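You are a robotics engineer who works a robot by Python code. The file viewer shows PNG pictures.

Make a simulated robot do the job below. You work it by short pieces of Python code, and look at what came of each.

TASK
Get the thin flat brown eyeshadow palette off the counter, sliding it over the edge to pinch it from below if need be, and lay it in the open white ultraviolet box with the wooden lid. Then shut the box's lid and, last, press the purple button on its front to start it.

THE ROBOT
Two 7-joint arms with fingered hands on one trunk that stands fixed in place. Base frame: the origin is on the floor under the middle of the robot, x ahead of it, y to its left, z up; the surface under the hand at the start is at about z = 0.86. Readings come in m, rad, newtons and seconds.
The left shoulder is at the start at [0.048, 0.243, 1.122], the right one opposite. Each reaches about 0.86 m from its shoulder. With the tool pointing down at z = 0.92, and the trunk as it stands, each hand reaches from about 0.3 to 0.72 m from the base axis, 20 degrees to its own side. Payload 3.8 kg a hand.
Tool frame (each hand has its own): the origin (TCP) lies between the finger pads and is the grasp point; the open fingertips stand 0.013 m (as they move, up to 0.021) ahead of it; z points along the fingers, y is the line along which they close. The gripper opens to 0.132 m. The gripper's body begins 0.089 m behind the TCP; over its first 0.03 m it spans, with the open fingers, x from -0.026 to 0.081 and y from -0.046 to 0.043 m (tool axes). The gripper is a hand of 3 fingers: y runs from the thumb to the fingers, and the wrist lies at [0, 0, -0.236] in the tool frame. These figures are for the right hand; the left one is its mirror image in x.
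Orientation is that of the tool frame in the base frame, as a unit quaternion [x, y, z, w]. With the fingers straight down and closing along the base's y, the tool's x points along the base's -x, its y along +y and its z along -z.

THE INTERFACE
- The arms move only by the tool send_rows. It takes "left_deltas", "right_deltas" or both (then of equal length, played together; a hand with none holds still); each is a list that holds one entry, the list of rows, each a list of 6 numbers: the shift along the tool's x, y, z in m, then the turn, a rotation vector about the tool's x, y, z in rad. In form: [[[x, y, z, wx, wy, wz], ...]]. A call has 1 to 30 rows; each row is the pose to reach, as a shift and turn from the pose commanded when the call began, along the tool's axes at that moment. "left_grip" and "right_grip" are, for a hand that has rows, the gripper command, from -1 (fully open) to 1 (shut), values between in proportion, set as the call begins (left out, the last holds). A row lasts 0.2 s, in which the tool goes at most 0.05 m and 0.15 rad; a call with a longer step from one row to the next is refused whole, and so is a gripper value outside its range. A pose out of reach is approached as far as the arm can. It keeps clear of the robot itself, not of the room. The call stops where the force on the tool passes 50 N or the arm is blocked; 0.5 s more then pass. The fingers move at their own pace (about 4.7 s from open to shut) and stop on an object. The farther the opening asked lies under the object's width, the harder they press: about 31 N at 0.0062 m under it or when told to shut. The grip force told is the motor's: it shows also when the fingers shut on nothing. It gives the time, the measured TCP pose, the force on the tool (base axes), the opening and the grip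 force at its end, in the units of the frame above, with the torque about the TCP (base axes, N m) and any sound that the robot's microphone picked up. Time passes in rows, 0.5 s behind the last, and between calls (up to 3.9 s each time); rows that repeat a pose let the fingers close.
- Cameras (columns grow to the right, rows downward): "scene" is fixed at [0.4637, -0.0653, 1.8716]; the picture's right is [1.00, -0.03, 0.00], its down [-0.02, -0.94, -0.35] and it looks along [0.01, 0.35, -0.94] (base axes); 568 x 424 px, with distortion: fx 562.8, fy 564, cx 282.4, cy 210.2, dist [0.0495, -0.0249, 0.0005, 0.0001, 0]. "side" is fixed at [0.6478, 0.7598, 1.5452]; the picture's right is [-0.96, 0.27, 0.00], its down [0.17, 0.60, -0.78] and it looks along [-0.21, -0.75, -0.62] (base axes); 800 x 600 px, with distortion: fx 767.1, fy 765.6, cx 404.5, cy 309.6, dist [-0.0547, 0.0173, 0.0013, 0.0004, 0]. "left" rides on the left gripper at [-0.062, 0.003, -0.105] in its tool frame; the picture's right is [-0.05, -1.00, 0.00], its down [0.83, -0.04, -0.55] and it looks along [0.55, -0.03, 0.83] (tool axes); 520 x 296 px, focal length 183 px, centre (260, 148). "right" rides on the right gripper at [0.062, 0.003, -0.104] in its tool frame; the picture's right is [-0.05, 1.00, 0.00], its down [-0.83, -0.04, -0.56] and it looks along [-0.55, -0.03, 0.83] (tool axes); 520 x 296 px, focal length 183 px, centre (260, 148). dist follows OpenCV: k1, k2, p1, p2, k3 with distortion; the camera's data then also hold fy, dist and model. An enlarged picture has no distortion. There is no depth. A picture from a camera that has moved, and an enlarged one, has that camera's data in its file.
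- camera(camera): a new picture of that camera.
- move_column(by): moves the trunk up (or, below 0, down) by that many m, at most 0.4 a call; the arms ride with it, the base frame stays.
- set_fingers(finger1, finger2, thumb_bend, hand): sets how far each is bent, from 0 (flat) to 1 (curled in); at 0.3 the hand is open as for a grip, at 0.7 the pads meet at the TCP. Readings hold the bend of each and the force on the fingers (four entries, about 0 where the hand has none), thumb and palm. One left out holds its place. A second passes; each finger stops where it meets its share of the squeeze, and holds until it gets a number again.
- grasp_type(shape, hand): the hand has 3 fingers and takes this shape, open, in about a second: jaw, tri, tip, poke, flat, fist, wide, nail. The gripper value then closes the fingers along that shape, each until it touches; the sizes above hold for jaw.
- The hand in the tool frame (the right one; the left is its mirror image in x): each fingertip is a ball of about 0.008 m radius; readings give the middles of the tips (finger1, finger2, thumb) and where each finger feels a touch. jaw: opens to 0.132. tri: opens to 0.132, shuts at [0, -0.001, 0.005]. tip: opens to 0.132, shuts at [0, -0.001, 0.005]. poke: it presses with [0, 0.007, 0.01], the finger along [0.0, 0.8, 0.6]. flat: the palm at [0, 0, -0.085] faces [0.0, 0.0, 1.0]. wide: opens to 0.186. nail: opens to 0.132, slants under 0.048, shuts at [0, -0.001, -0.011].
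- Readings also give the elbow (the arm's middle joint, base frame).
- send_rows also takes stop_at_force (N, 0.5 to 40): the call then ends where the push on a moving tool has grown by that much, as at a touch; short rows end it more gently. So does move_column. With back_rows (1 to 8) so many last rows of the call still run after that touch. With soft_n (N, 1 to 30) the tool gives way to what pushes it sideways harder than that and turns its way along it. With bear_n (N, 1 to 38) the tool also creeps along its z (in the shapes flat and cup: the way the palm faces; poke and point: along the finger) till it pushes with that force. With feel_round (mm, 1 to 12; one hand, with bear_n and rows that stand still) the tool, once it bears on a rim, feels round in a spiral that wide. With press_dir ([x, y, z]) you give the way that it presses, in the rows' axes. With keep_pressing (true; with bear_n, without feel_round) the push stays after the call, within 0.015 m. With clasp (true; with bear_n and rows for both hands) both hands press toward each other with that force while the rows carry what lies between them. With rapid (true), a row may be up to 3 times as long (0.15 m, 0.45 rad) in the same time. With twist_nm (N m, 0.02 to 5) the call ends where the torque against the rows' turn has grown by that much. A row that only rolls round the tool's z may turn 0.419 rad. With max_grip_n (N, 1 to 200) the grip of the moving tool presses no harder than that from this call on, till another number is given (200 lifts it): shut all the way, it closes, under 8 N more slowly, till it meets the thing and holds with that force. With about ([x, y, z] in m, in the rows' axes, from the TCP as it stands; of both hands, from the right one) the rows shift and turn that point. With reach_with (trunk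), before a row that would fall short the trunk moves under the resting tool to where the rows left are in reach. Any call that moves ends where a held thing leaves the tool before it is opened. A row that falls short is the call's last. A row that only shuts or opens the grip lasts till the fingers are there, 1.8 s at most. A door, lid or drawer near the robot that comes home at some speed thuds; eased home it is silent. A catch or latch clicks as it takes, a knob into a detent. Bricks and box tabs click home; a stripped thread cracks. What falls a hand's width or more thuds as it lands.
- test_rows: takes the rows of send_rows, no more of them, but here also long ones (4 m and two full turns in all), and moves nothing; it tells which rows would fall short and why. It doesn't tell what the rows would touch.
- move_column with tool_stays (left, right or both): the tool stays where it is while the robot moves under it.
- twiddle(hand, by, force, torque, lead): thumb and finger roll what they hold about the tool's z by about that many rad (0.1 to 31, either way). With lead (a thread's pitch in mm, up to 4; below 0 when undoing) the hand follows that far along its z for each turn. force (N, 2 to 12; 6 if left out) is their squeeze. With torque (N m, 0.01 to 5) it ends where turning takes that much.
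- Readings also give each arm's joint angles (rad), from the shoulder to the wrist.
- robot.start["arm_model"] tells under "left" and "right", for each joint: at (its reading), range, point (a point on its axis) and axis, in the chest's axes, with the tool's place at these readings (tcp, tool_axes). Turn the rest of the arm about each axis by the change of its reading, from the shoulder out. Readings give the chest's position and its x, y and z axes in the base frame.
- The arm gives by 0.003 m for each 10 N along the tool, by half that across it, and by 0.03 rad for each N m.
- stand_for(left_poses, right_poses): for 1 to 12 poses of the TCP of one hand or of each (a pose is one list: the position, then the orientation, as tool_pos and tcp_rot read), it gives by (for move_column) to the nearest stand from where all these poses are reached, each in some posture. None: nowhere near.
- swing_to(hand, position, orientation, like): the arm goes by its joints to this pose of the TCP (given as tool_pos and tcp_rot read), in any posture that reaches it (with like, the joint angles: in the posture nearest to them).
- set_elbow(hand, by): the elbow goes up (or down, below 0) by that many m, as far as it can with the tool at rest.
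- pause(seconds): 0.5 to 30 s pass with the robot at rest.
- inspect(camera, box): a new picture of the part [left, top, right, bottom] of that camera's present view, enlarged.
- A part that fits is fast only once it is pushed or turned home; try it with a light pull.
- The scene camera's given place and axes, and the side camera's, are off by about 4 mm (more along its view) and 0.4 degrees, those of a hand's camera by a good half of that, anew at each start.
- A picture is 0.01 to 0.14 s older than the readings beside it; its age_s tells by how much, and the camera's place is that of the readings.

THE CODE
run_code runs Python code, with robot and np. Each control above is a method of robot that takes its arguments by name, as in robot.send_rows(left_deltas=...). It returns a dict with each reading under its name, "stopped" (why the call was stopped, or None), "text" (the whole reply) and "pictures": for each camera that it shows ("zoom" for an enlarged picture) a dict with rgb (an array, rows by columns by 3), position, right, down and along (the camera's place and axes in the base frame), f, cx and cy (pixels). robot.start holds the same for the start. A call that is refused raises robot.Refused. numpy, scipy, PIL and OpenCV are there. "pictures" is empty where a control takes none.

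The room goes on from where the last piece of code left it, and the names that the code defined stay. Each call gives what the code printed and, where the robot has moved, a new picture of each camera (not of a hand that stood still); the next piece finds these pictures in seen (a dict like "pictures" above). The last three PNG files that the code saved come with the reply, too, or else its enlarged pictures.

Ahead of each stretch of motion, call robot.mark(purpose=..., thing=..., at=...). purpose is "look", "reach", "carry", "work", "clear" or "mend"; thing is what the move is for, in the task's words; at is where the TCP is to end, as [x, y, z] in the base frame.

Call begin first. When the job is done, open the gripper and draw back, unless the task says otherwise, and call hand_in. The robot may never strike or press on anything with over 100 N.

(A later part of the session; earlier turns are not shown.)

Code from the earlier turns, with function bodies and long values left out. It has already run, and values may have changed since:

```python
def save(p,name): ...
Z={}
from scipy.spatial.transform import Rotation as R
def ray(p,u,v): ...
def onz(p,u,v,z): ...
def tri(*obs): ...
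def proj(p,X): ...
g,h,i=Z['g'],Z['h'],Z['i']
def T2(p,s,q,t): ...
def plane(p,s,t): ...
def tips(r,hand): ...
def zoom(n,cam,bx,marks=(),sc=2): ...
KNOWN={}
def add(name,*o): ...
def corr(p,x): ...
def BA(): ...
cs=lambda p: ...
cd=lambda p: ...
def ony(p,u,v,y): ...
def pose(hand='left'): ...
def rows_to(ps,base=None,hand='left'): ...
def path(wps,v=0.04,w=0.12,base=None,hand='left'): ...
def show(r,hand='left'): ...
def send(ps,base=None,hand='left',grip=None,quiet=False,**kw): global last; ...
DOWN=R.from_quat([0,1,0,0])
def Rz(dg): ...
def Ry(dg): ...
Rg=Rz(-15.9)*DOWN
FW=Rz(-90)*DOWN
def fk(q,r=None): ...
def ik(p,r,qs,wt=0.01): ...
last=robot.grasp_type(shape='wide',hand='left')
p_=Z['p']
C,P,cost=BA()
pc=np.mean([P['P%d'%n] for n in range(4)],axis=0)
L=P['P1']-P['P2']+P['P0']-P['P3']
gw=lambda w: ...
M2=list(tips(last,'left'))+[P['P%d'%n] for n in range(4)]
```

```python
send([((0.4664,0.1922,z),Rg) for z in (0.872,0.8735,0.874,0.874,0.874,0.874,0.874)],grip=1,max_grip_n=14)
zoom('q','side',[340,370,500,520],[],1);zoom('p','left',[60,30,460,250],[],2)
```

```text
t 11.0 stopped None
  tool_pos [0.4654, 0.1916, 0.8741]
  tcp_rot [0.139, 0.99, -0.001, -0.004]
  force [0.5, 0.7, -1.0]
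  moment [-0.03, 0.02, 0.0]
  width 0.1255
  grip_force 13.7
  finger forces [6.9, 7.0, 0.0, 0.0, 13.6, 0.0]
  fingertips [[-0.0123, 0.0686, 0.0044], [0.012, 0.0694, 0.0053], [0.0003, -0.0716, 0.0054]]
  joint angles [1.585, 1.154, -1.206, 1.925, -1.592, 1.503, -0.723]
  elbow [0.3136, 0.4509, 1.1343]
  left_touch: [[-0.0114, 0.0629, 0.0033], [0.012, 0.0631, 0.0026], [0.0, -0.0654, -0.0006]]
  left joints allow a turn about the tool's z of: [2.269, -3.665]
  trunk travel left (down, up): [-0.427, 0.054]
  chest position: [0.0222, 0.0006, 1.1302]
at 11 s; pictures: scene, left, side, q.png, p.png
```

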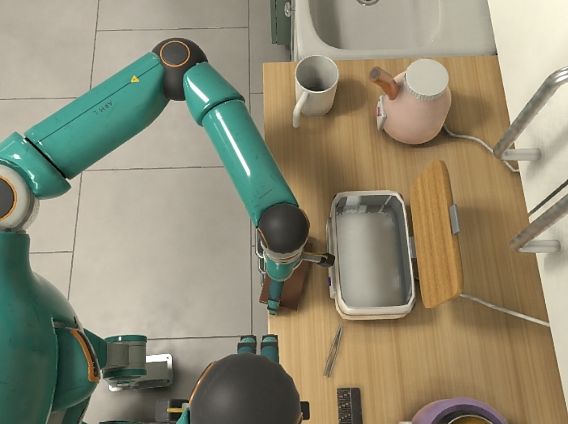

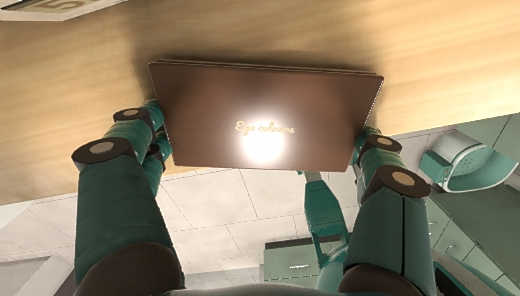

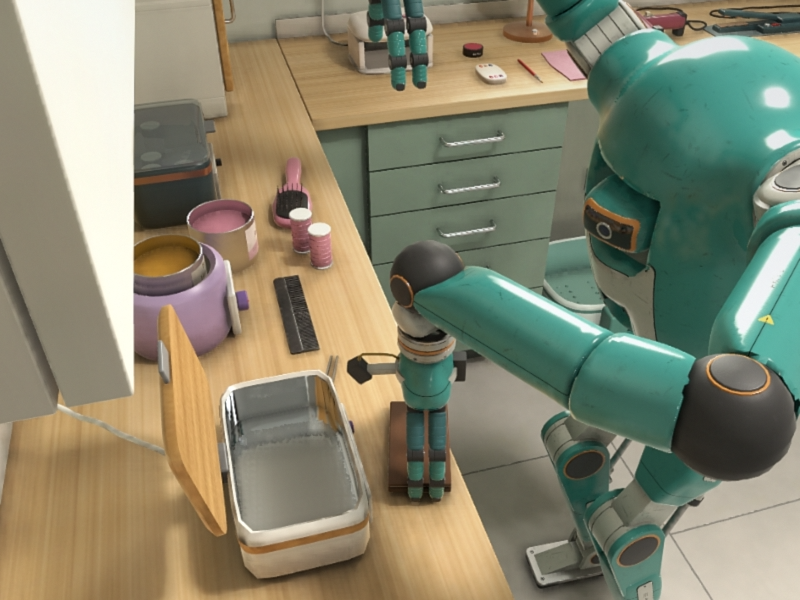

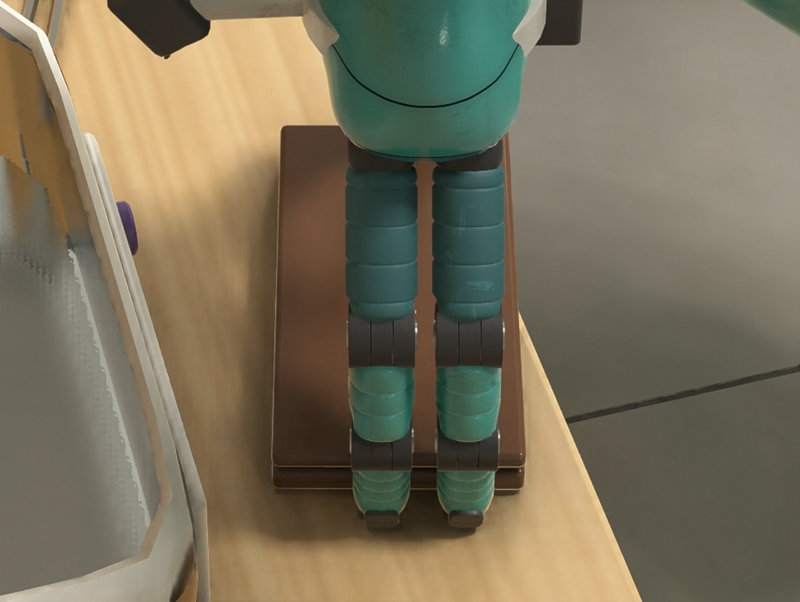

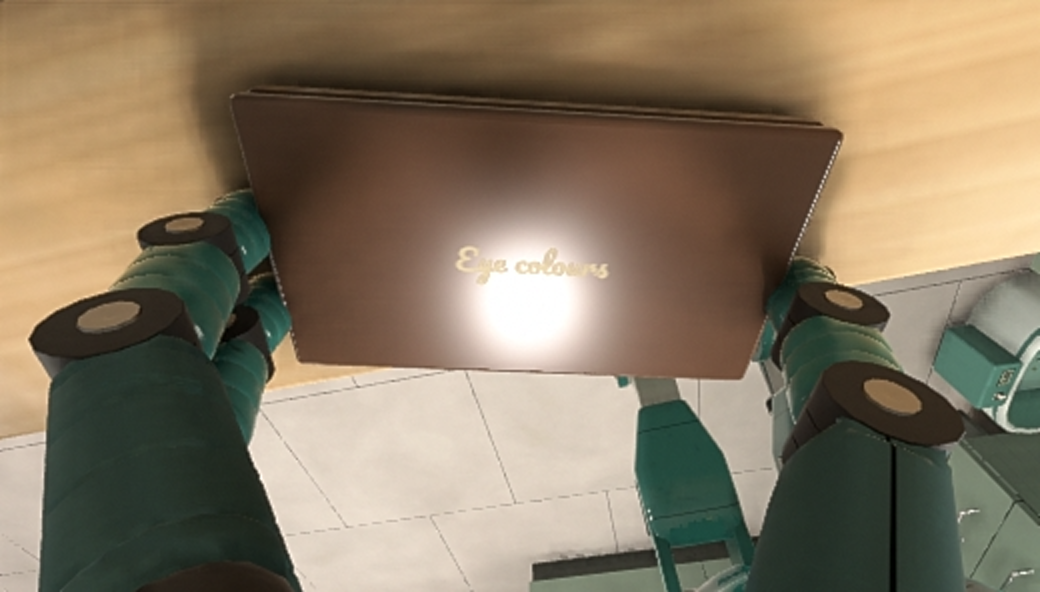

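```python
robot.mark(purpose='carry',thing='eyeshadow palette',at=[0.603,0.2105,0.893])
b0=(np.array([0.4660,0.1918,0.8741]),Rg)
ps=[((0.466,0.1918,0.878),Rg),((0.466,0.1918,0.885),Rg)]
ps+=path([((0.469,0.1925,0.94),Rg),((0.49,0.196,0.98),Rz(-12)*DOWN),((0.54,0.203,0.993),Rz(-5)*DOWN),((0.592,0.2095,0.985),DOWN),((0.603,0.2105,0.966),DOWN)],v=0.025,base=(np.array(ps[-1][0]),Rg))
send(ps,base=b0)
zoom('q','side',[180,270,420,560],[],1);zoom('o','scene',[300,160,460,330],[],2)
```

```text
t 14.3 stopped None
  tool_pos [0.603, 0.21, 0.9636]
  tcp_rot [-0.002, 1.0, 0.002, -0.003]
  force [-1.0, -0.6, -0.7]
  moment [-0.01, 0.02, 0.02]
  width 0.1255
  grip_force 13.9
  finger forces [7.0, 6.9, 0.0, 0.0, 13.8, 0.1]
  fingertips [[-0.0123, 0.0686, 0.0044], [0.012, 0.0694, 0.0053], [0.0003, -0.0716, 0.0054]]
  joint angles [1.803, 0.937, -1.171, 1.229, -1.538, 1.695, -0.874]
  elbow [0.3574, 0.376, 1.1668]
  left_touch: [[-0.0129, 0.063, 0.0031], [0.0119, 0.0623, 0.0028], [0.0005, -0.0642, -0.0008]]
  left joints allow a turn about the tool's z of: [2.094, -3.84]
  trunk travel left (down, up): [-0.427, 0.054]
  chest position: [0.0222, 0.0005, 1.1302]
at 14 s; pictures: scene, left, side, q.png, o.png
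```

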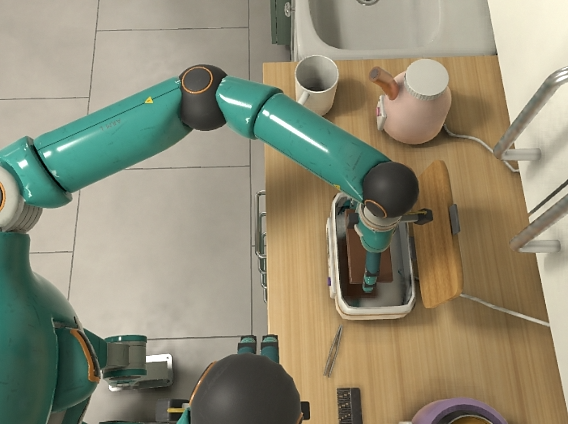

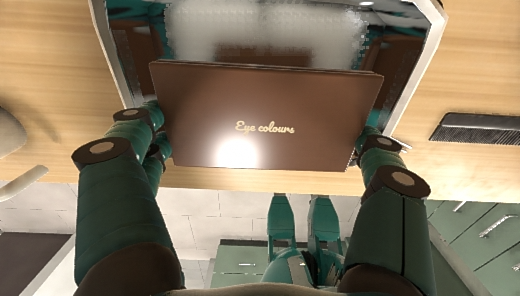

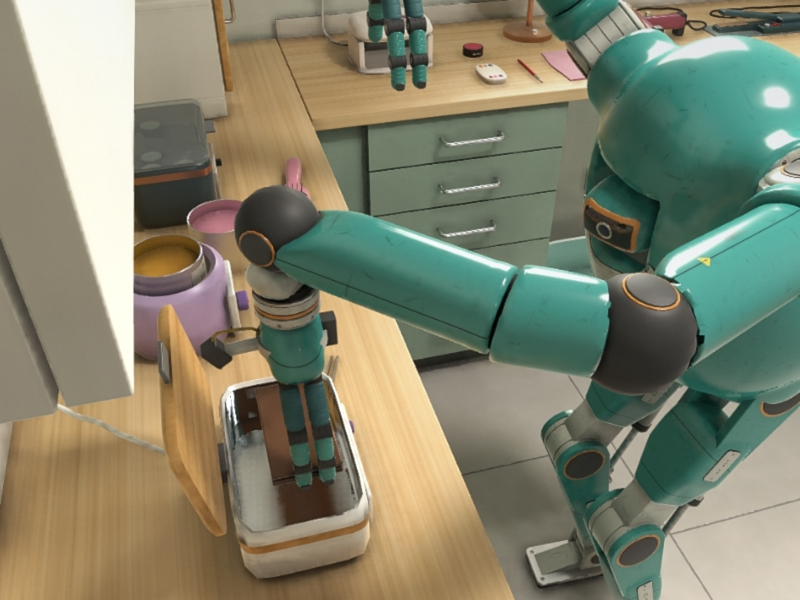

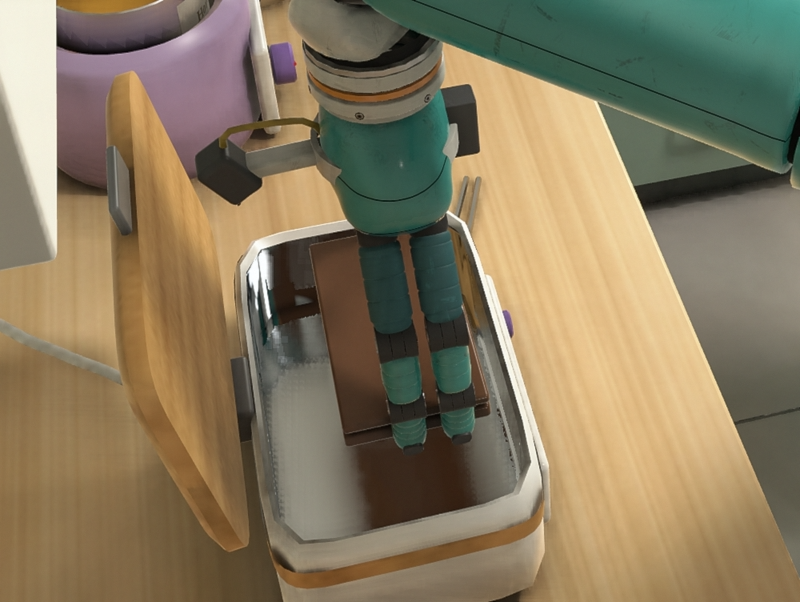

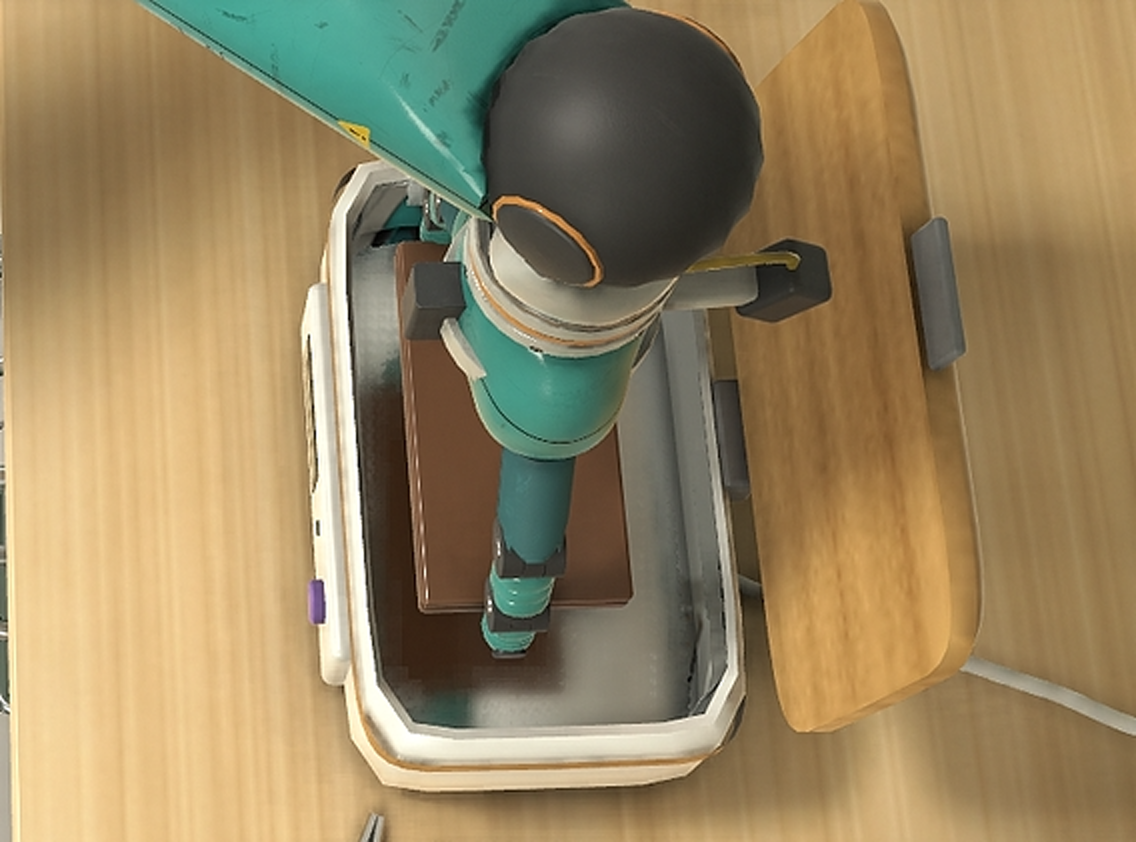

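```python
b0=(np.array([0.603,0.2103,0.9655]),DOWN)
zs=list(np.arange(0.9605,0.905,-0.005))+list(np.arange(0.903,0.877,-0.002))
send([((0.604,0.2105,z),DOWN) for z in zs],base=b0,stop_at_force=3.5)
zoom('q','side',[180,270,420,560],[],1);zoom('o','scene',[300,160,460,330],[],2)
```

```text
t 18.4 stopped stopped in row 18 (left hand): the force on the tool changed by as much as was asked; the commanded pose now lies on the row's line, as far along as the tool got
  tool_pos [0.6057, 0.2102, 0.8967]
  tcp_rot [-0.002, 1.0, -0.001, -0.002]
  force [-0.2, -0.1, 0.9]
  moment [-0.06, -0.02, 0.01]
  width 0.1249
  grip_force 14.0
  finger forces [7.2, 6.7, 0.0, 0.0, 13.5, 0.0]
  fingertips [[-0.0117, 0.0678, 0.0064], [0.0122, 0.0687, 0.0046], [0.0003, -0.0716, 0.0054]]
  joint angles [1.696, 0.916, -1.196, 1.243, -1.59, 1.578, -0.874]
  elbow [0.3579, 0.3766, 1.1332]
  left_touch: [[-0.0118, 0.0632, 0.0038], [0.0117, 0.0631, 0.0033], [-0.0001, -0.0649, -0.0011]]
  left joints allow a turn about the tool's z of: [2.094, -3.84]
  trunk travel left (down, up): [-0.427, 0.054]
  chest position: [0.0221, 0.0006, 1.1302]
  stopped in row 18 (left hand): the force on the tool changed by as much as was asked; the commanded pose now lies on the row's line, as far along as the tool got
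at 18 s; pictures: scene, left, side, q.png, o.png
```

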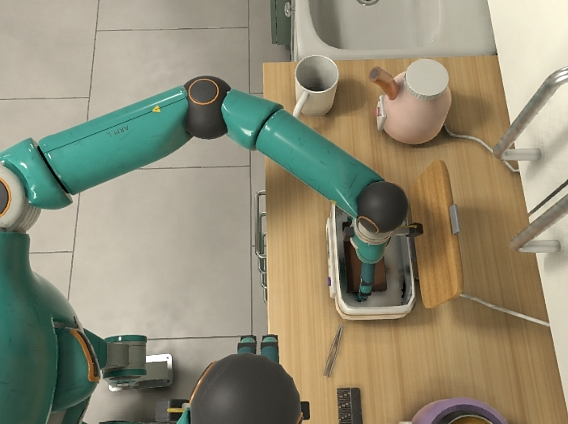

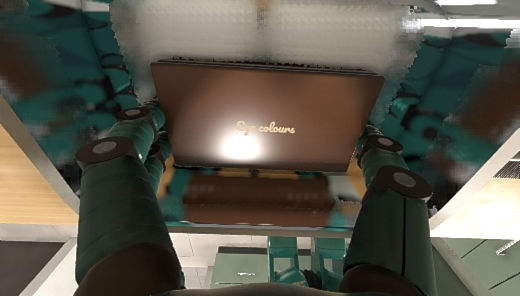

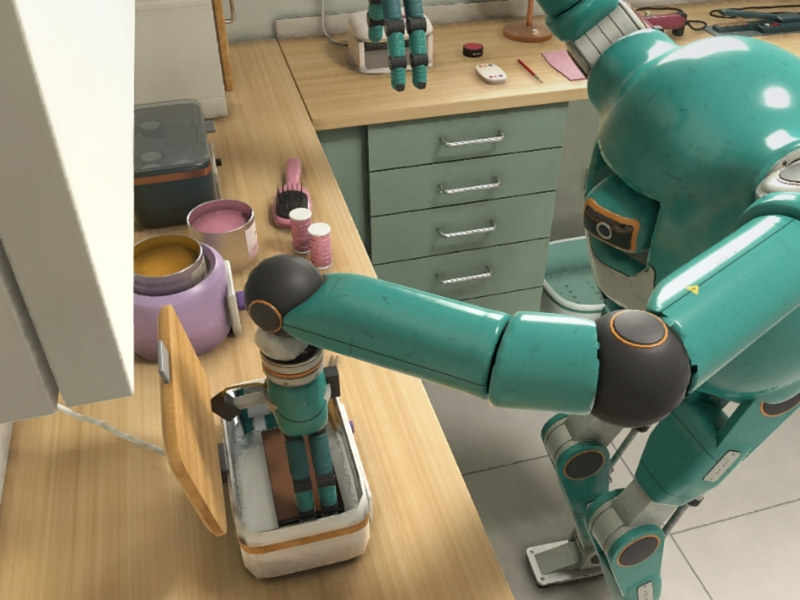

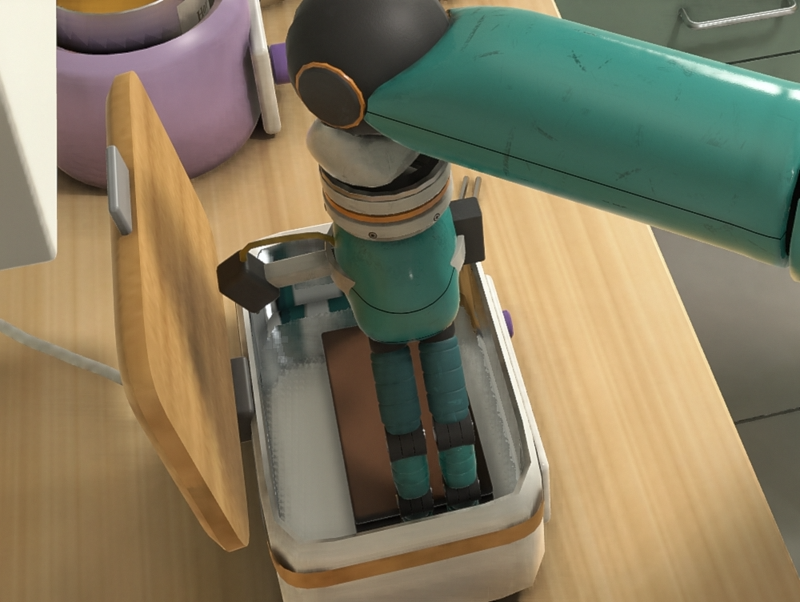

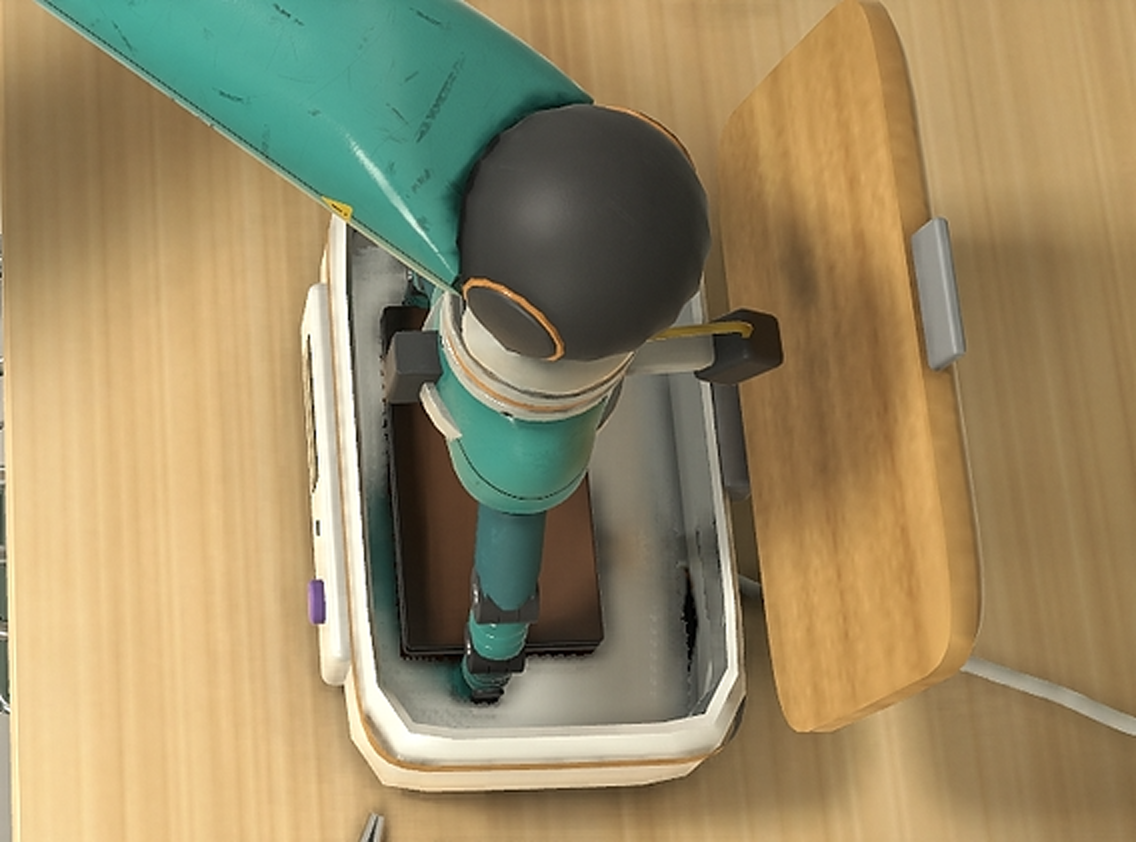

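```python
H=np.array([0.689,0.2097,0.941])
def lidpt(th,r,n):
    t=np.radians(th);return H+r*np.array([-np.cos(t),0,np.sin(t)])+n*np.array([np.sin(t),0,np.cos(t)])
def RP(phi): return Ry(-phi)*FW
def cage(th,phi,r=0.138,n=0.006,tz=0.009): return (lidpt(th,r,n)-RP(phi).apply([0,0,tz]),RP(phi))
prel=cage(101,20,r=0.172,n=0.0);print(prel[0],lidpt(101,0.151,0.0055))
arc=[cage(th,np.interp(th,[0,101],[52,20])) for th in np.linspace(101,0,8)]
wps=[((0.603,0.2102,0.975),DOWN),((0.612,0.2102,1.07),Ry(-7)*Rz(-40)*DOWN),((0.66,0.21,1.122),Ry(-16)*Rz(-78)*DOWN),prel]
t=robot.test_rows(left_deltas=[rows_to(wps+arc)])['text'];print(t)
if 'fall short' not in t:
    robot.mark(purpose='clear',thing='eyeshadow palette',at=[0.605,0.2102,0.93])
    p0,r0=pose()
    send([(p0,r0)]*3+[(p0+[0,0,dz],r0) for dz in (0.005,0.018,0.034)],grip=gw(0.143))
    if last['stopped'] is None and last['left_grip_force']<2 and last['left_width']>0.131:
        robot.mark(purpose='reach',thing="the box's lid",at=cage(101,20)[0].tolist())
        send(path(wps,v=0.025,w=0.125),grip=gw(0.034))
```

```text
[0.7187 0.2097 1.1183] [0.7232 0.2097 1.0882]
every row is in reach
left fingertips at the last pose, as now bent (base frame): [[0.589, 0.199, 1.002], [0.588, 0.223, 1.002], [0.501, 0.211, 0.892]]
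t 21.3 stopped None
  tool_pos [0.6036, 0.2107, 0.9289]
  tcp_rot [-0.001, 1.0, 0.0, -0.002]
  force [0.5, -0.9, -0.5]
  moment [0.02, -0.02, -0.01]
  width 0.1413
  grip_force 0.1
  finger forces [0.1, 0.0, 0.1, 0.0, 0.0, 0.1]
  fingertips [[-0.0117, 0.0807, 0.0022], [0.0119, 0.0792, 0.0022], [-0.0001, -0.0808, 0.0]]
  joint angles [1.744, 0.932, -1.18, 1.248, -1.566, 1.634, -0.871]
  elbow [0.3572, 0.3803, 1.1488]
  left joints allow a turn about the tool's z of: [2.094, -3.84]
  trunk travel left (down, up): [-0.427, 0.054]
  chest position: [0.0222, 0.0006, 1.1302]
t 25.3 stopped None
  tool_pos [0.7188, 0.2105, 1.1227]
  tcp_rot [0.697, 0.697, 0.116, 0.122]
  force [-0.5, 0.3, -1.3]
  moment [0.02, 0.01, 0.01]
  width 0.0329
  grip_force 0.2
  finger forces [0.1, 0.1, 0.0, 0.1, 0.0, 0.1]
  fingertips [[-0.0117, 0.0252, 0.0054], [0.0119, 0.0252, 0.005], [-0.0005, -0.0259, 0.003]]
  joint angles [2.108, 0.74, -1.15, 0.651, -1.707, 1.611, -2.77]
  elbow [0.3721, 0.2936, 1.2358]
  left joints allow a turn about the tool's z of: [0.175, -5.76]
  trunk travel left (down, up): [-0.427, 0.054]
  chest position: [0.0222, 0.0006, 1.1302]
at 25 s; pictures: scene, left, side
```

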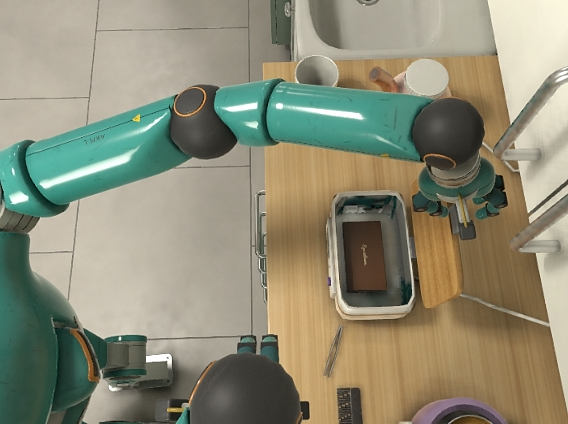

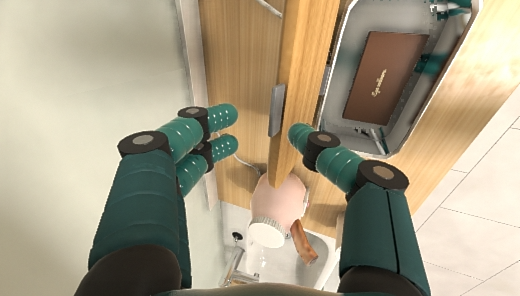

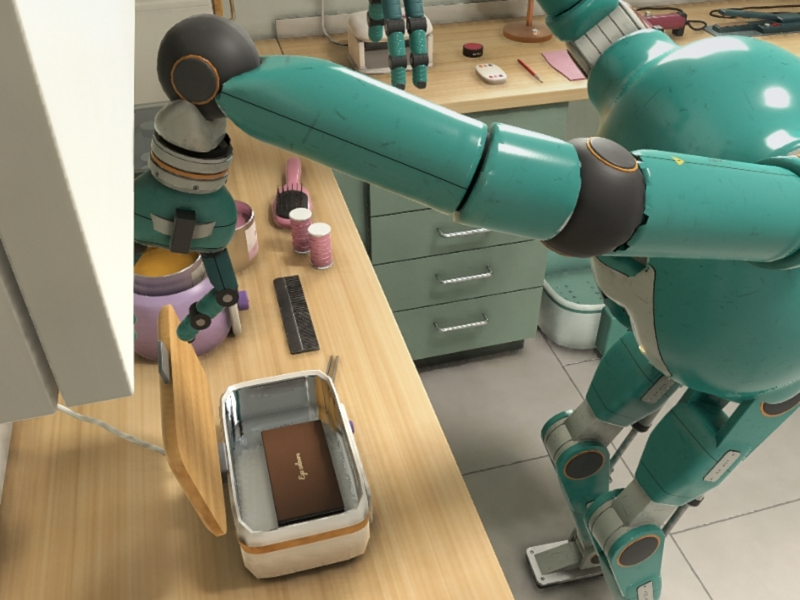

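```python
mk=[lidpt(101,0.151,0.0055)+[0,s*0.021,0] for s in (-1,1)]+[lidpt(101,0.135,n)+[0,s*0.04,0] for s in (-1,1) for n in (0,0.012)]+[H+[0,s*0.019,0] for s in (-1,1)]
rr=robot.camera(camera='left');print(rr['text'][:400])
zoom('p','left',[180,40,380,190],mk+list(tips(last,'left')),2);zoom('q','side',[120,270,280,500],mk+list(tips(last,'left')),1)
```

```text
taken
at 25 s; pictures: p.png, q.png
```

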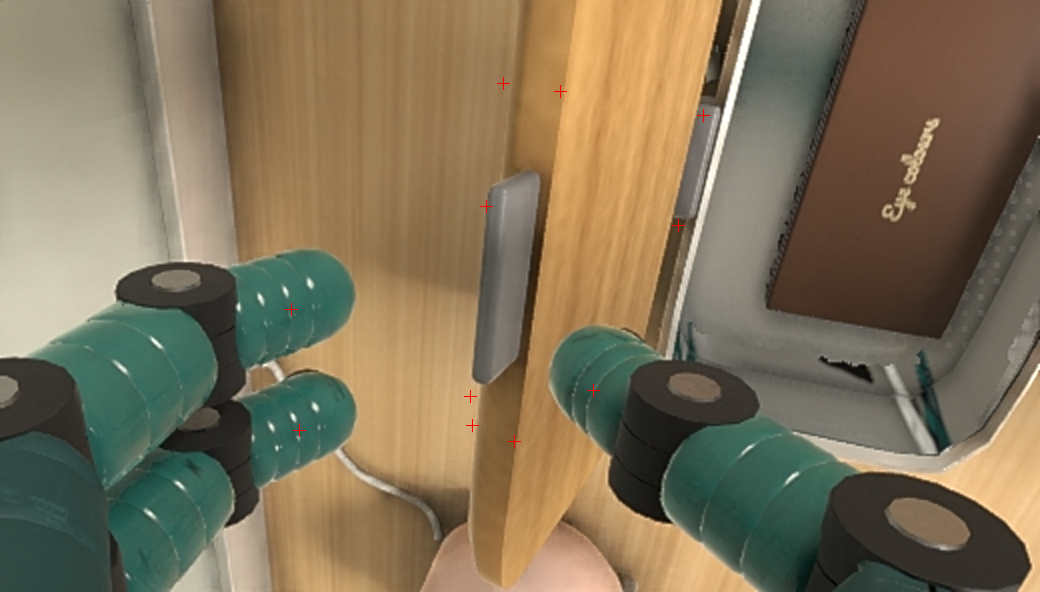

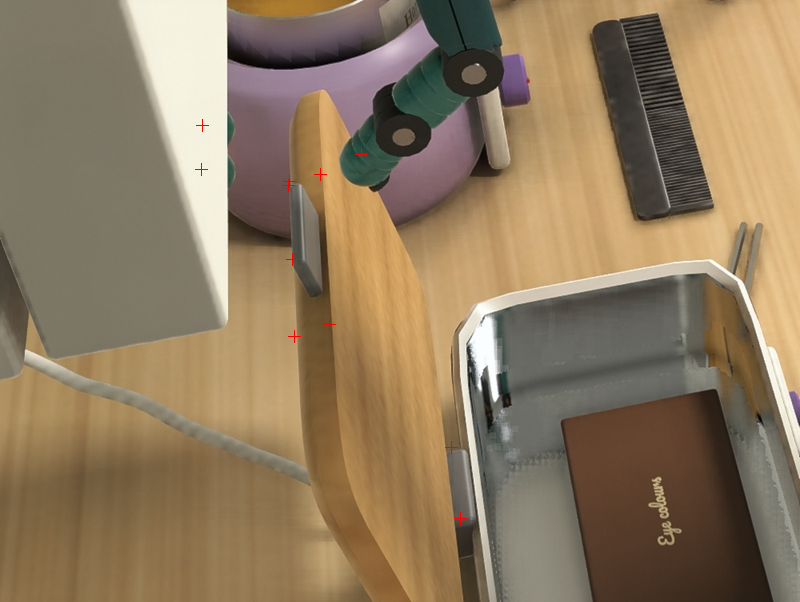

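```python
c0=robot.start['pictures']['left'];R0=R.from_quat(robot.start['left_tcp_rot'])
camR=lambda p:R.from_matrix(np.array([p['right'],p['down'],p['along']]).T)
Rtc=R0.inv()*camR(c0);ptc=R0.inv().apply(c0['position']-np.array(robot.start['left_tool_pos']))
def now():
    p=robot.camera(camera='left')['pictures']['left'];r=camR(p)*Rtc.inv();return p['position']-r.apply(ptc),r
b0=now();print(b0[0],b0[1].as_quat())
phi=lambda th:np.interp(th,[0,101],[52,20])
g0=cage(101,20,r=0.136,n=0.0035,tz=0.004)
send(path([g0],v=0.01,base=b0),base=b0,grip=gw(0.021),max_grip_n=5)
zoom('p','left',[180,40,380,190],[],2);zoom('q','side',[120,270,280,500],[],1)
```

```text
[0.7193 0.2099 1.1213] [-0.6967 -0.6971 -0.1167 -0.1226]
t 27.2 stopped None
  tool_pos [0.7177, 0.211, 1.0768]
  tcp_rot [0.695, 0.697, 0.125, 0.123]
  force [-0.9, -0.3, -0.6]
  moment [0.02, 0.03, -0.02]
  width 0.0191
  grip_force 0.1
  finger forces [0.0, 0.0, 0.0, 0.0, 0.1, 0.0]
  fingertips [[-0.0125, 0.0182, 0.005], [0.0121, 0.0181, 0.0059], [0.0007, -0.0189, 0.0036]]
  joint angles [2.007, 0.808, -1.157, 0.848, -1.717, 1.546, -2.662]
  elbow [0.3705, 0.32, 1.214]
  left joints allow a turn about the tool's z of: [0.349, -5.76]
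  trunk travel left (down, up): [-0.427, 0.054]
  chest position: [0.0222, 0.0005, 1.1302]
at 27 s; pictures: scene, left, side, p.png, q.png
```

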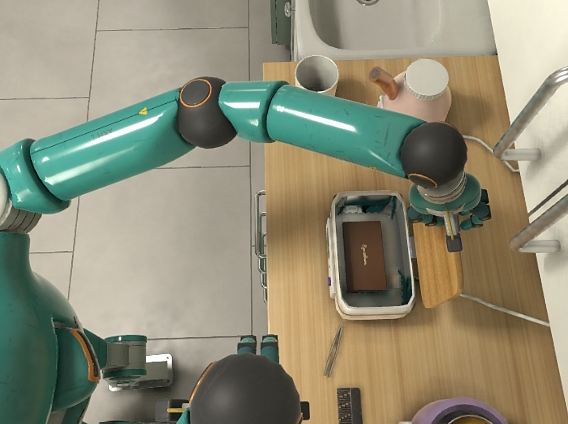

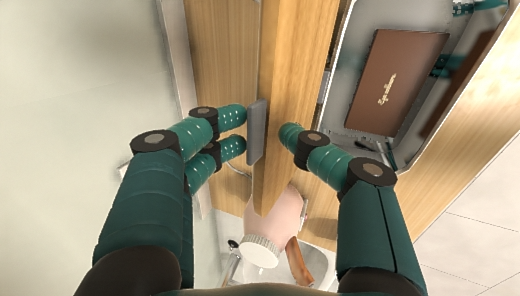

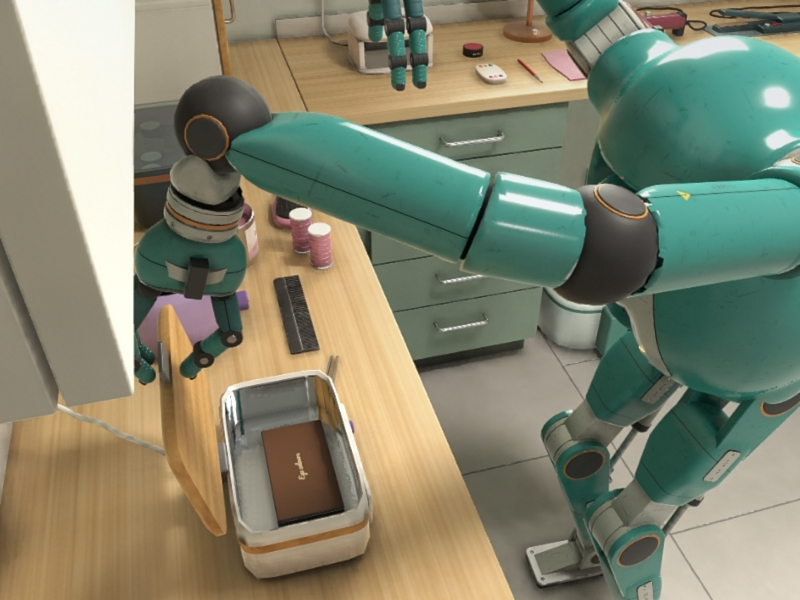

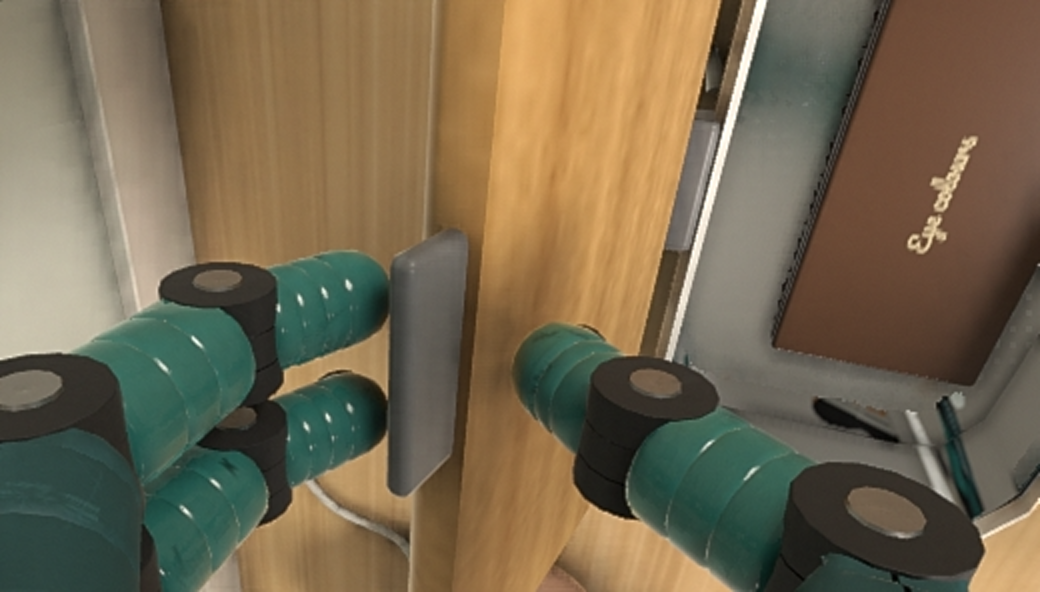

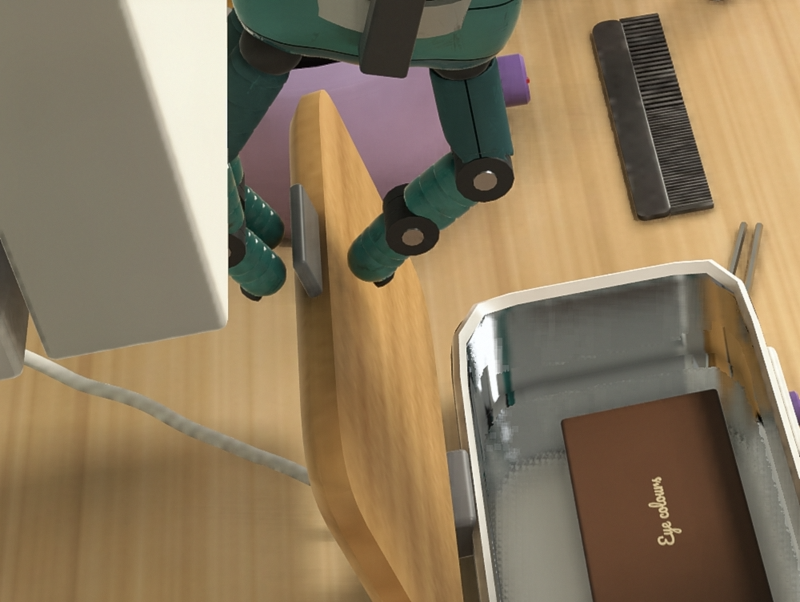

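```python
robot.mark(purpose='work',thing="the box's lid",at=cage(0,52,r=0.136,tz=0.004)[0].tolist())
b0=now();print(b0[0])
ths=[99.5,97,94,90.5,87,83]+list(np.arange(78,32,-5.0))+[30,28]
ps=[cage(th,phi(th),r=0.136,n=np.interp(th,[0,101],[0.005,0.0035]),tz=0.004) for th in ths]
send(ps,base=b0,stop_at_force=10)
zoom('p','left',[130,20,430,220],[],2);zoom('q','side',[180,290,440,590],[],1);zoom('r','right',[310,40,450,150],[],2)
```

```text
[0.718  0.2114 1.0756]
t 34.7 stopped None
  tool_pos [0.5673, 0.2091, 1.0115]
  tcp_rot [0.657, 0.657, 0.262, 0.261]
  force [-0.5, -0.4, 0.9]
  moment [0.02, 0.02, 0.01]
  width 0.0203
  grip_force 0.1
  finger forces [0.1, 0.1, 0.1, 0.0, 0.0, 0.0]
  fingertips [[-0.0125, 0.0172, 0.0052], [0.012, 0.0182, 0.0064], [0.0007, -0.0189, 0.0036]]
  joint angles [1.679, 1.34, -1.127, 2.169, -2.149, 1.34, -1.833]
  elbow [0.2766, 0.4783, 1.1799]
  left joints allow a turn about the tool's z of: [1.222, -5.411]
  trunk travel left (down, up): [-0.427, 0.054]
  chest position: [0.0221, 0.0006, 1.1302]
at 35 s; pictures: scene, left, side, p.png, q.png, r.png
```

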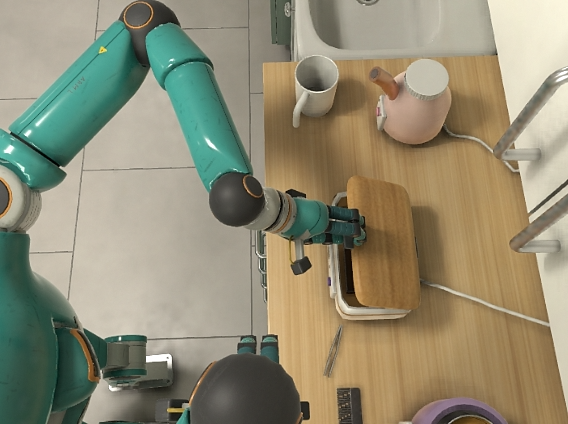

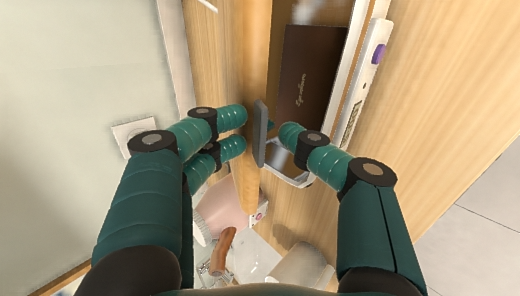

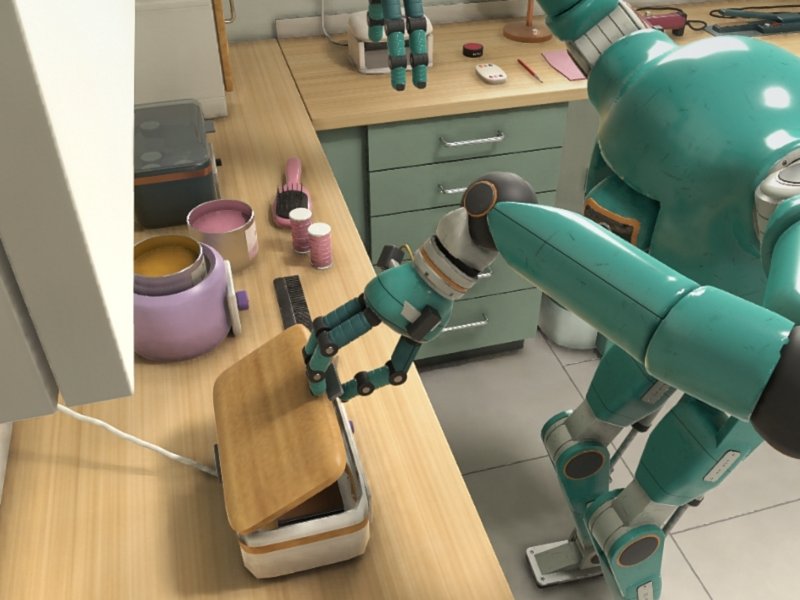

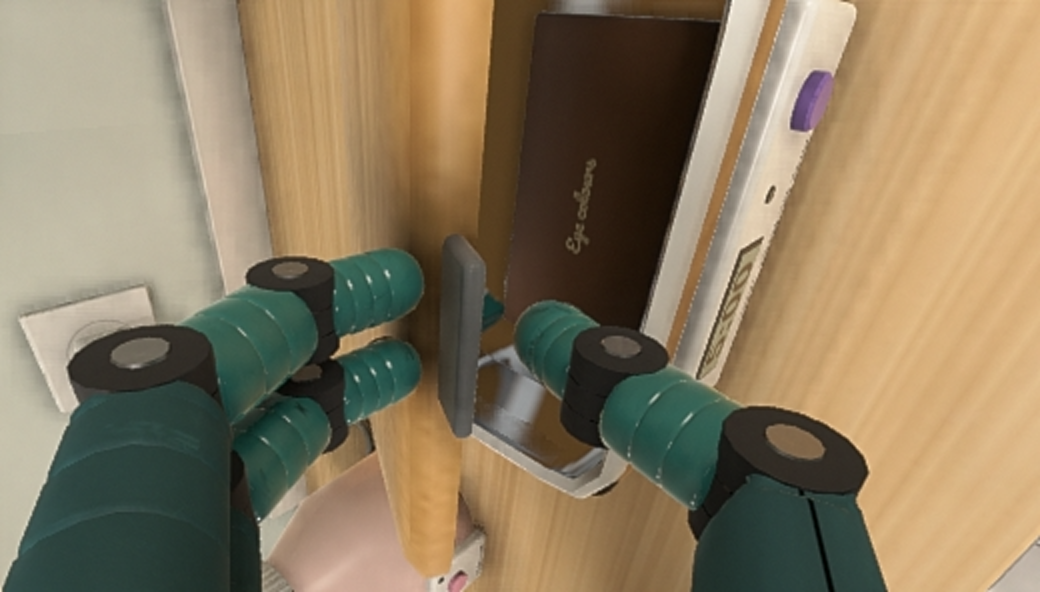

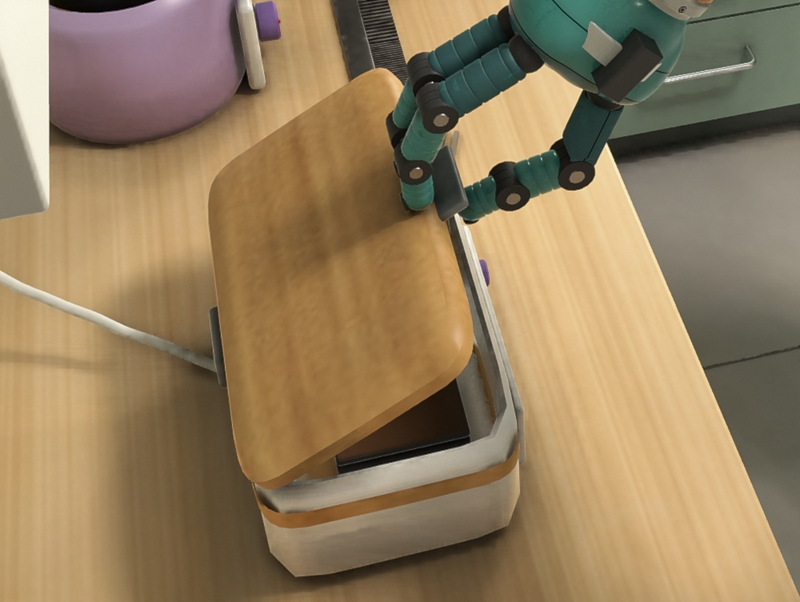

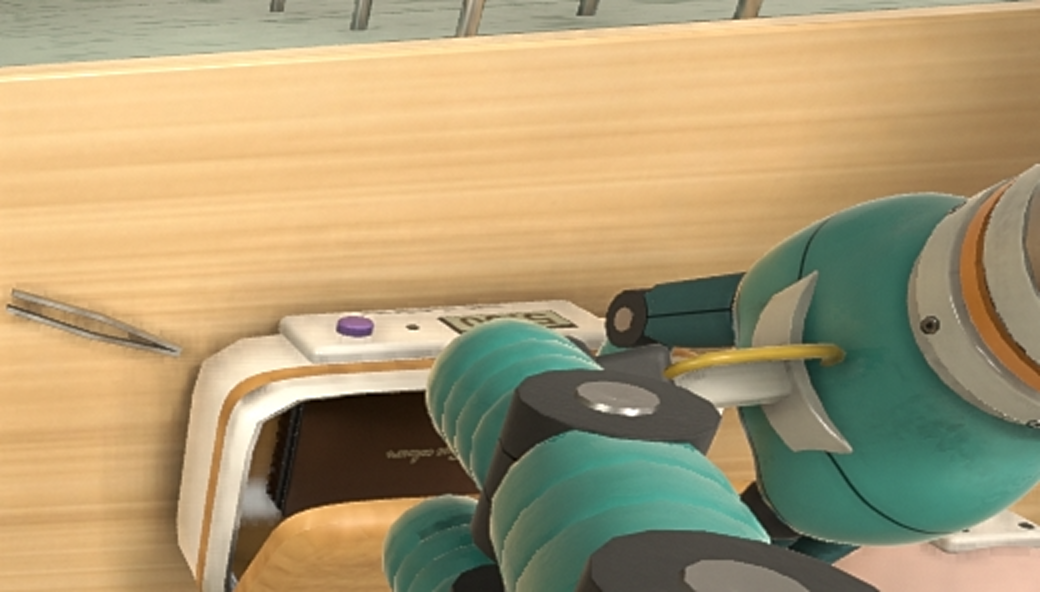

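```python
p_=Z['p']
add('button',('left',p_,819/2,100/2))
add('led',('left',p_,770/2,194/2),('right',Z['r'],413/2,327/2),('scene',g,339/2,486/2))
C,P,cost=BA();print(cost,P['button'],P['led'])
cl=lambda p:corr(p,C['left']);cr=lambda p:corr(p,C['right'])
print('panel top corner',tri((cl(p_),797/2,2/2),(cr(Z['r']),313/2,350/2)))
print('button l+r',tri((cl(p_),819/2,100/2),(cr(Z['r']),354.5/2,324/2)))
b0=now();print(b0[0])
zoom('s','left',[330,10,430,110],[P['button']],2)
```

```text
20.485845249485493 [0.5444 0.1655 0.8958] [0.5486 0.1929 0.8952]
panel top corner (array([0.5549, 0.1436, 0.9053]), [0.001, 0.001])
button l+r (array([0.5455, 0.1657, 0.8944]), [0.001, 0.001])
[0.5682 0.2106 1.0132]
at 35 s; pictures: s.png
```

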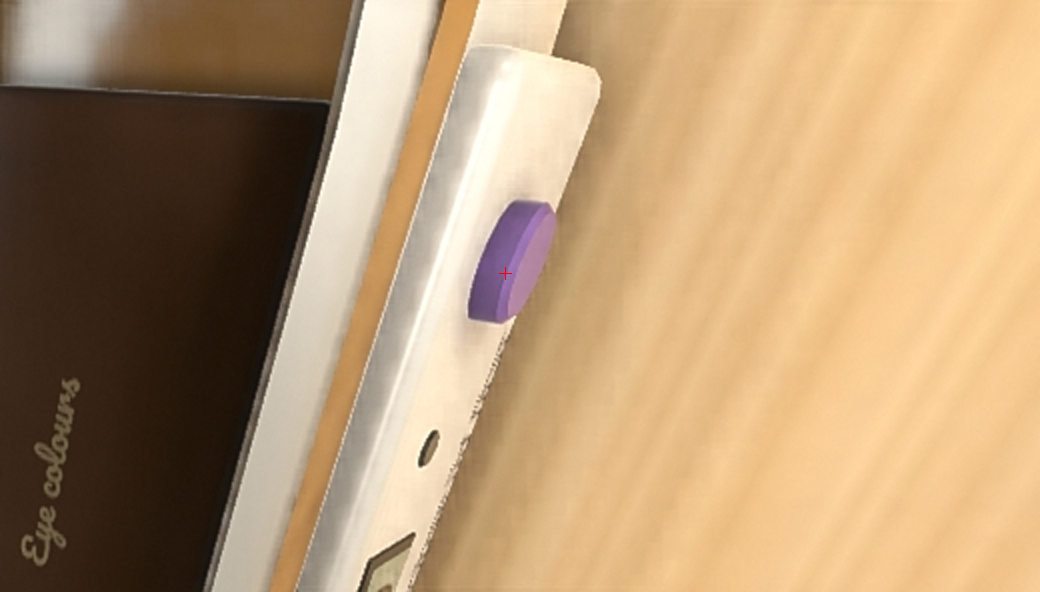

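```python
ths=[26.5,24,21.5,19,16.5,14,12,10,8,6.5,5,4,3,2,1,0,-0.8,-1.6,-2.4,-3.2,-4]
ps=[]
for th in ths:
    s=np.interp(th,[12,28],[1,0])
    p,r=cage(th,phi(th),r=0.136-0.002*s,n=0.005,tz=0.004)
    ps.append((p-r.apply([0,0.006*s,0]),r))
t=robot.test_rows(left_deltas=[rows_to(ps,b0)])['text'];print(t)
if 'fall short' not in t:
    send(ps,base=b0,grip=gw(0.033),stop_at_force=5)
zoom('p','left',[130,20,430,220],[],2);zoom('q','side',[180,330,440,590],[],1);zoom('r','right',[310,70,450,180],[],2)
```

```text
every row is in reach
left fingertips at the last pose, as now bent (base frame): [[0.563, 0.197, 0.944], [0.564, 0.221, 0.944], [0.539, 0.209, 0.915]]
t 39.5 stopped stopped in row 20 (left hand): the force on the tool changed by as much as was asked; the commanded pose now lies on the row's line, as far along as the tool got
  tool_pos [0.548, 0.2089, 0.9406]
  tcp_rot [0.635, 0.636, 0.311, 0.308]
  force [0.0, -0.3, 2.6]
  moment [-0.02, -0.03, 0.01]
  width 0.034
  grip_force 0.1
  finger forces [1.5, 1.1, 0.0, 0.0, 0.1, 0.0]
  fingertips [[-0.012, 0.0257, 0.0052], [0.0119, 0.0247, 0.0054], [0.0004, -0.0265, 0.0037]]
  joint angles [1.482, 1.321, -1.237, 2.327, -2.609, 1.314, -1.581]
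  elbow [0.2719, 0.4874, 1.1352]
  left_touch: [[-0.0117, 0.0201, 0.0084], [0.0121, 0.0196, 0.009], -]
  left joints allow a turn about the tool's z of: [2.094, -5.411]
  trunk travel left (down, up): [-0.427, 0.055]
  chest position: [0.0221, 0.0006, 1.1299]
  heard: click
  stopped in row 20 (left hand): the force on the tool changed by as much as was asked; the commanded pose now lies on the row's line, as far along as the tool got
at 40 s; pictures: scene, left, side, p.png, q.png, r.png
```

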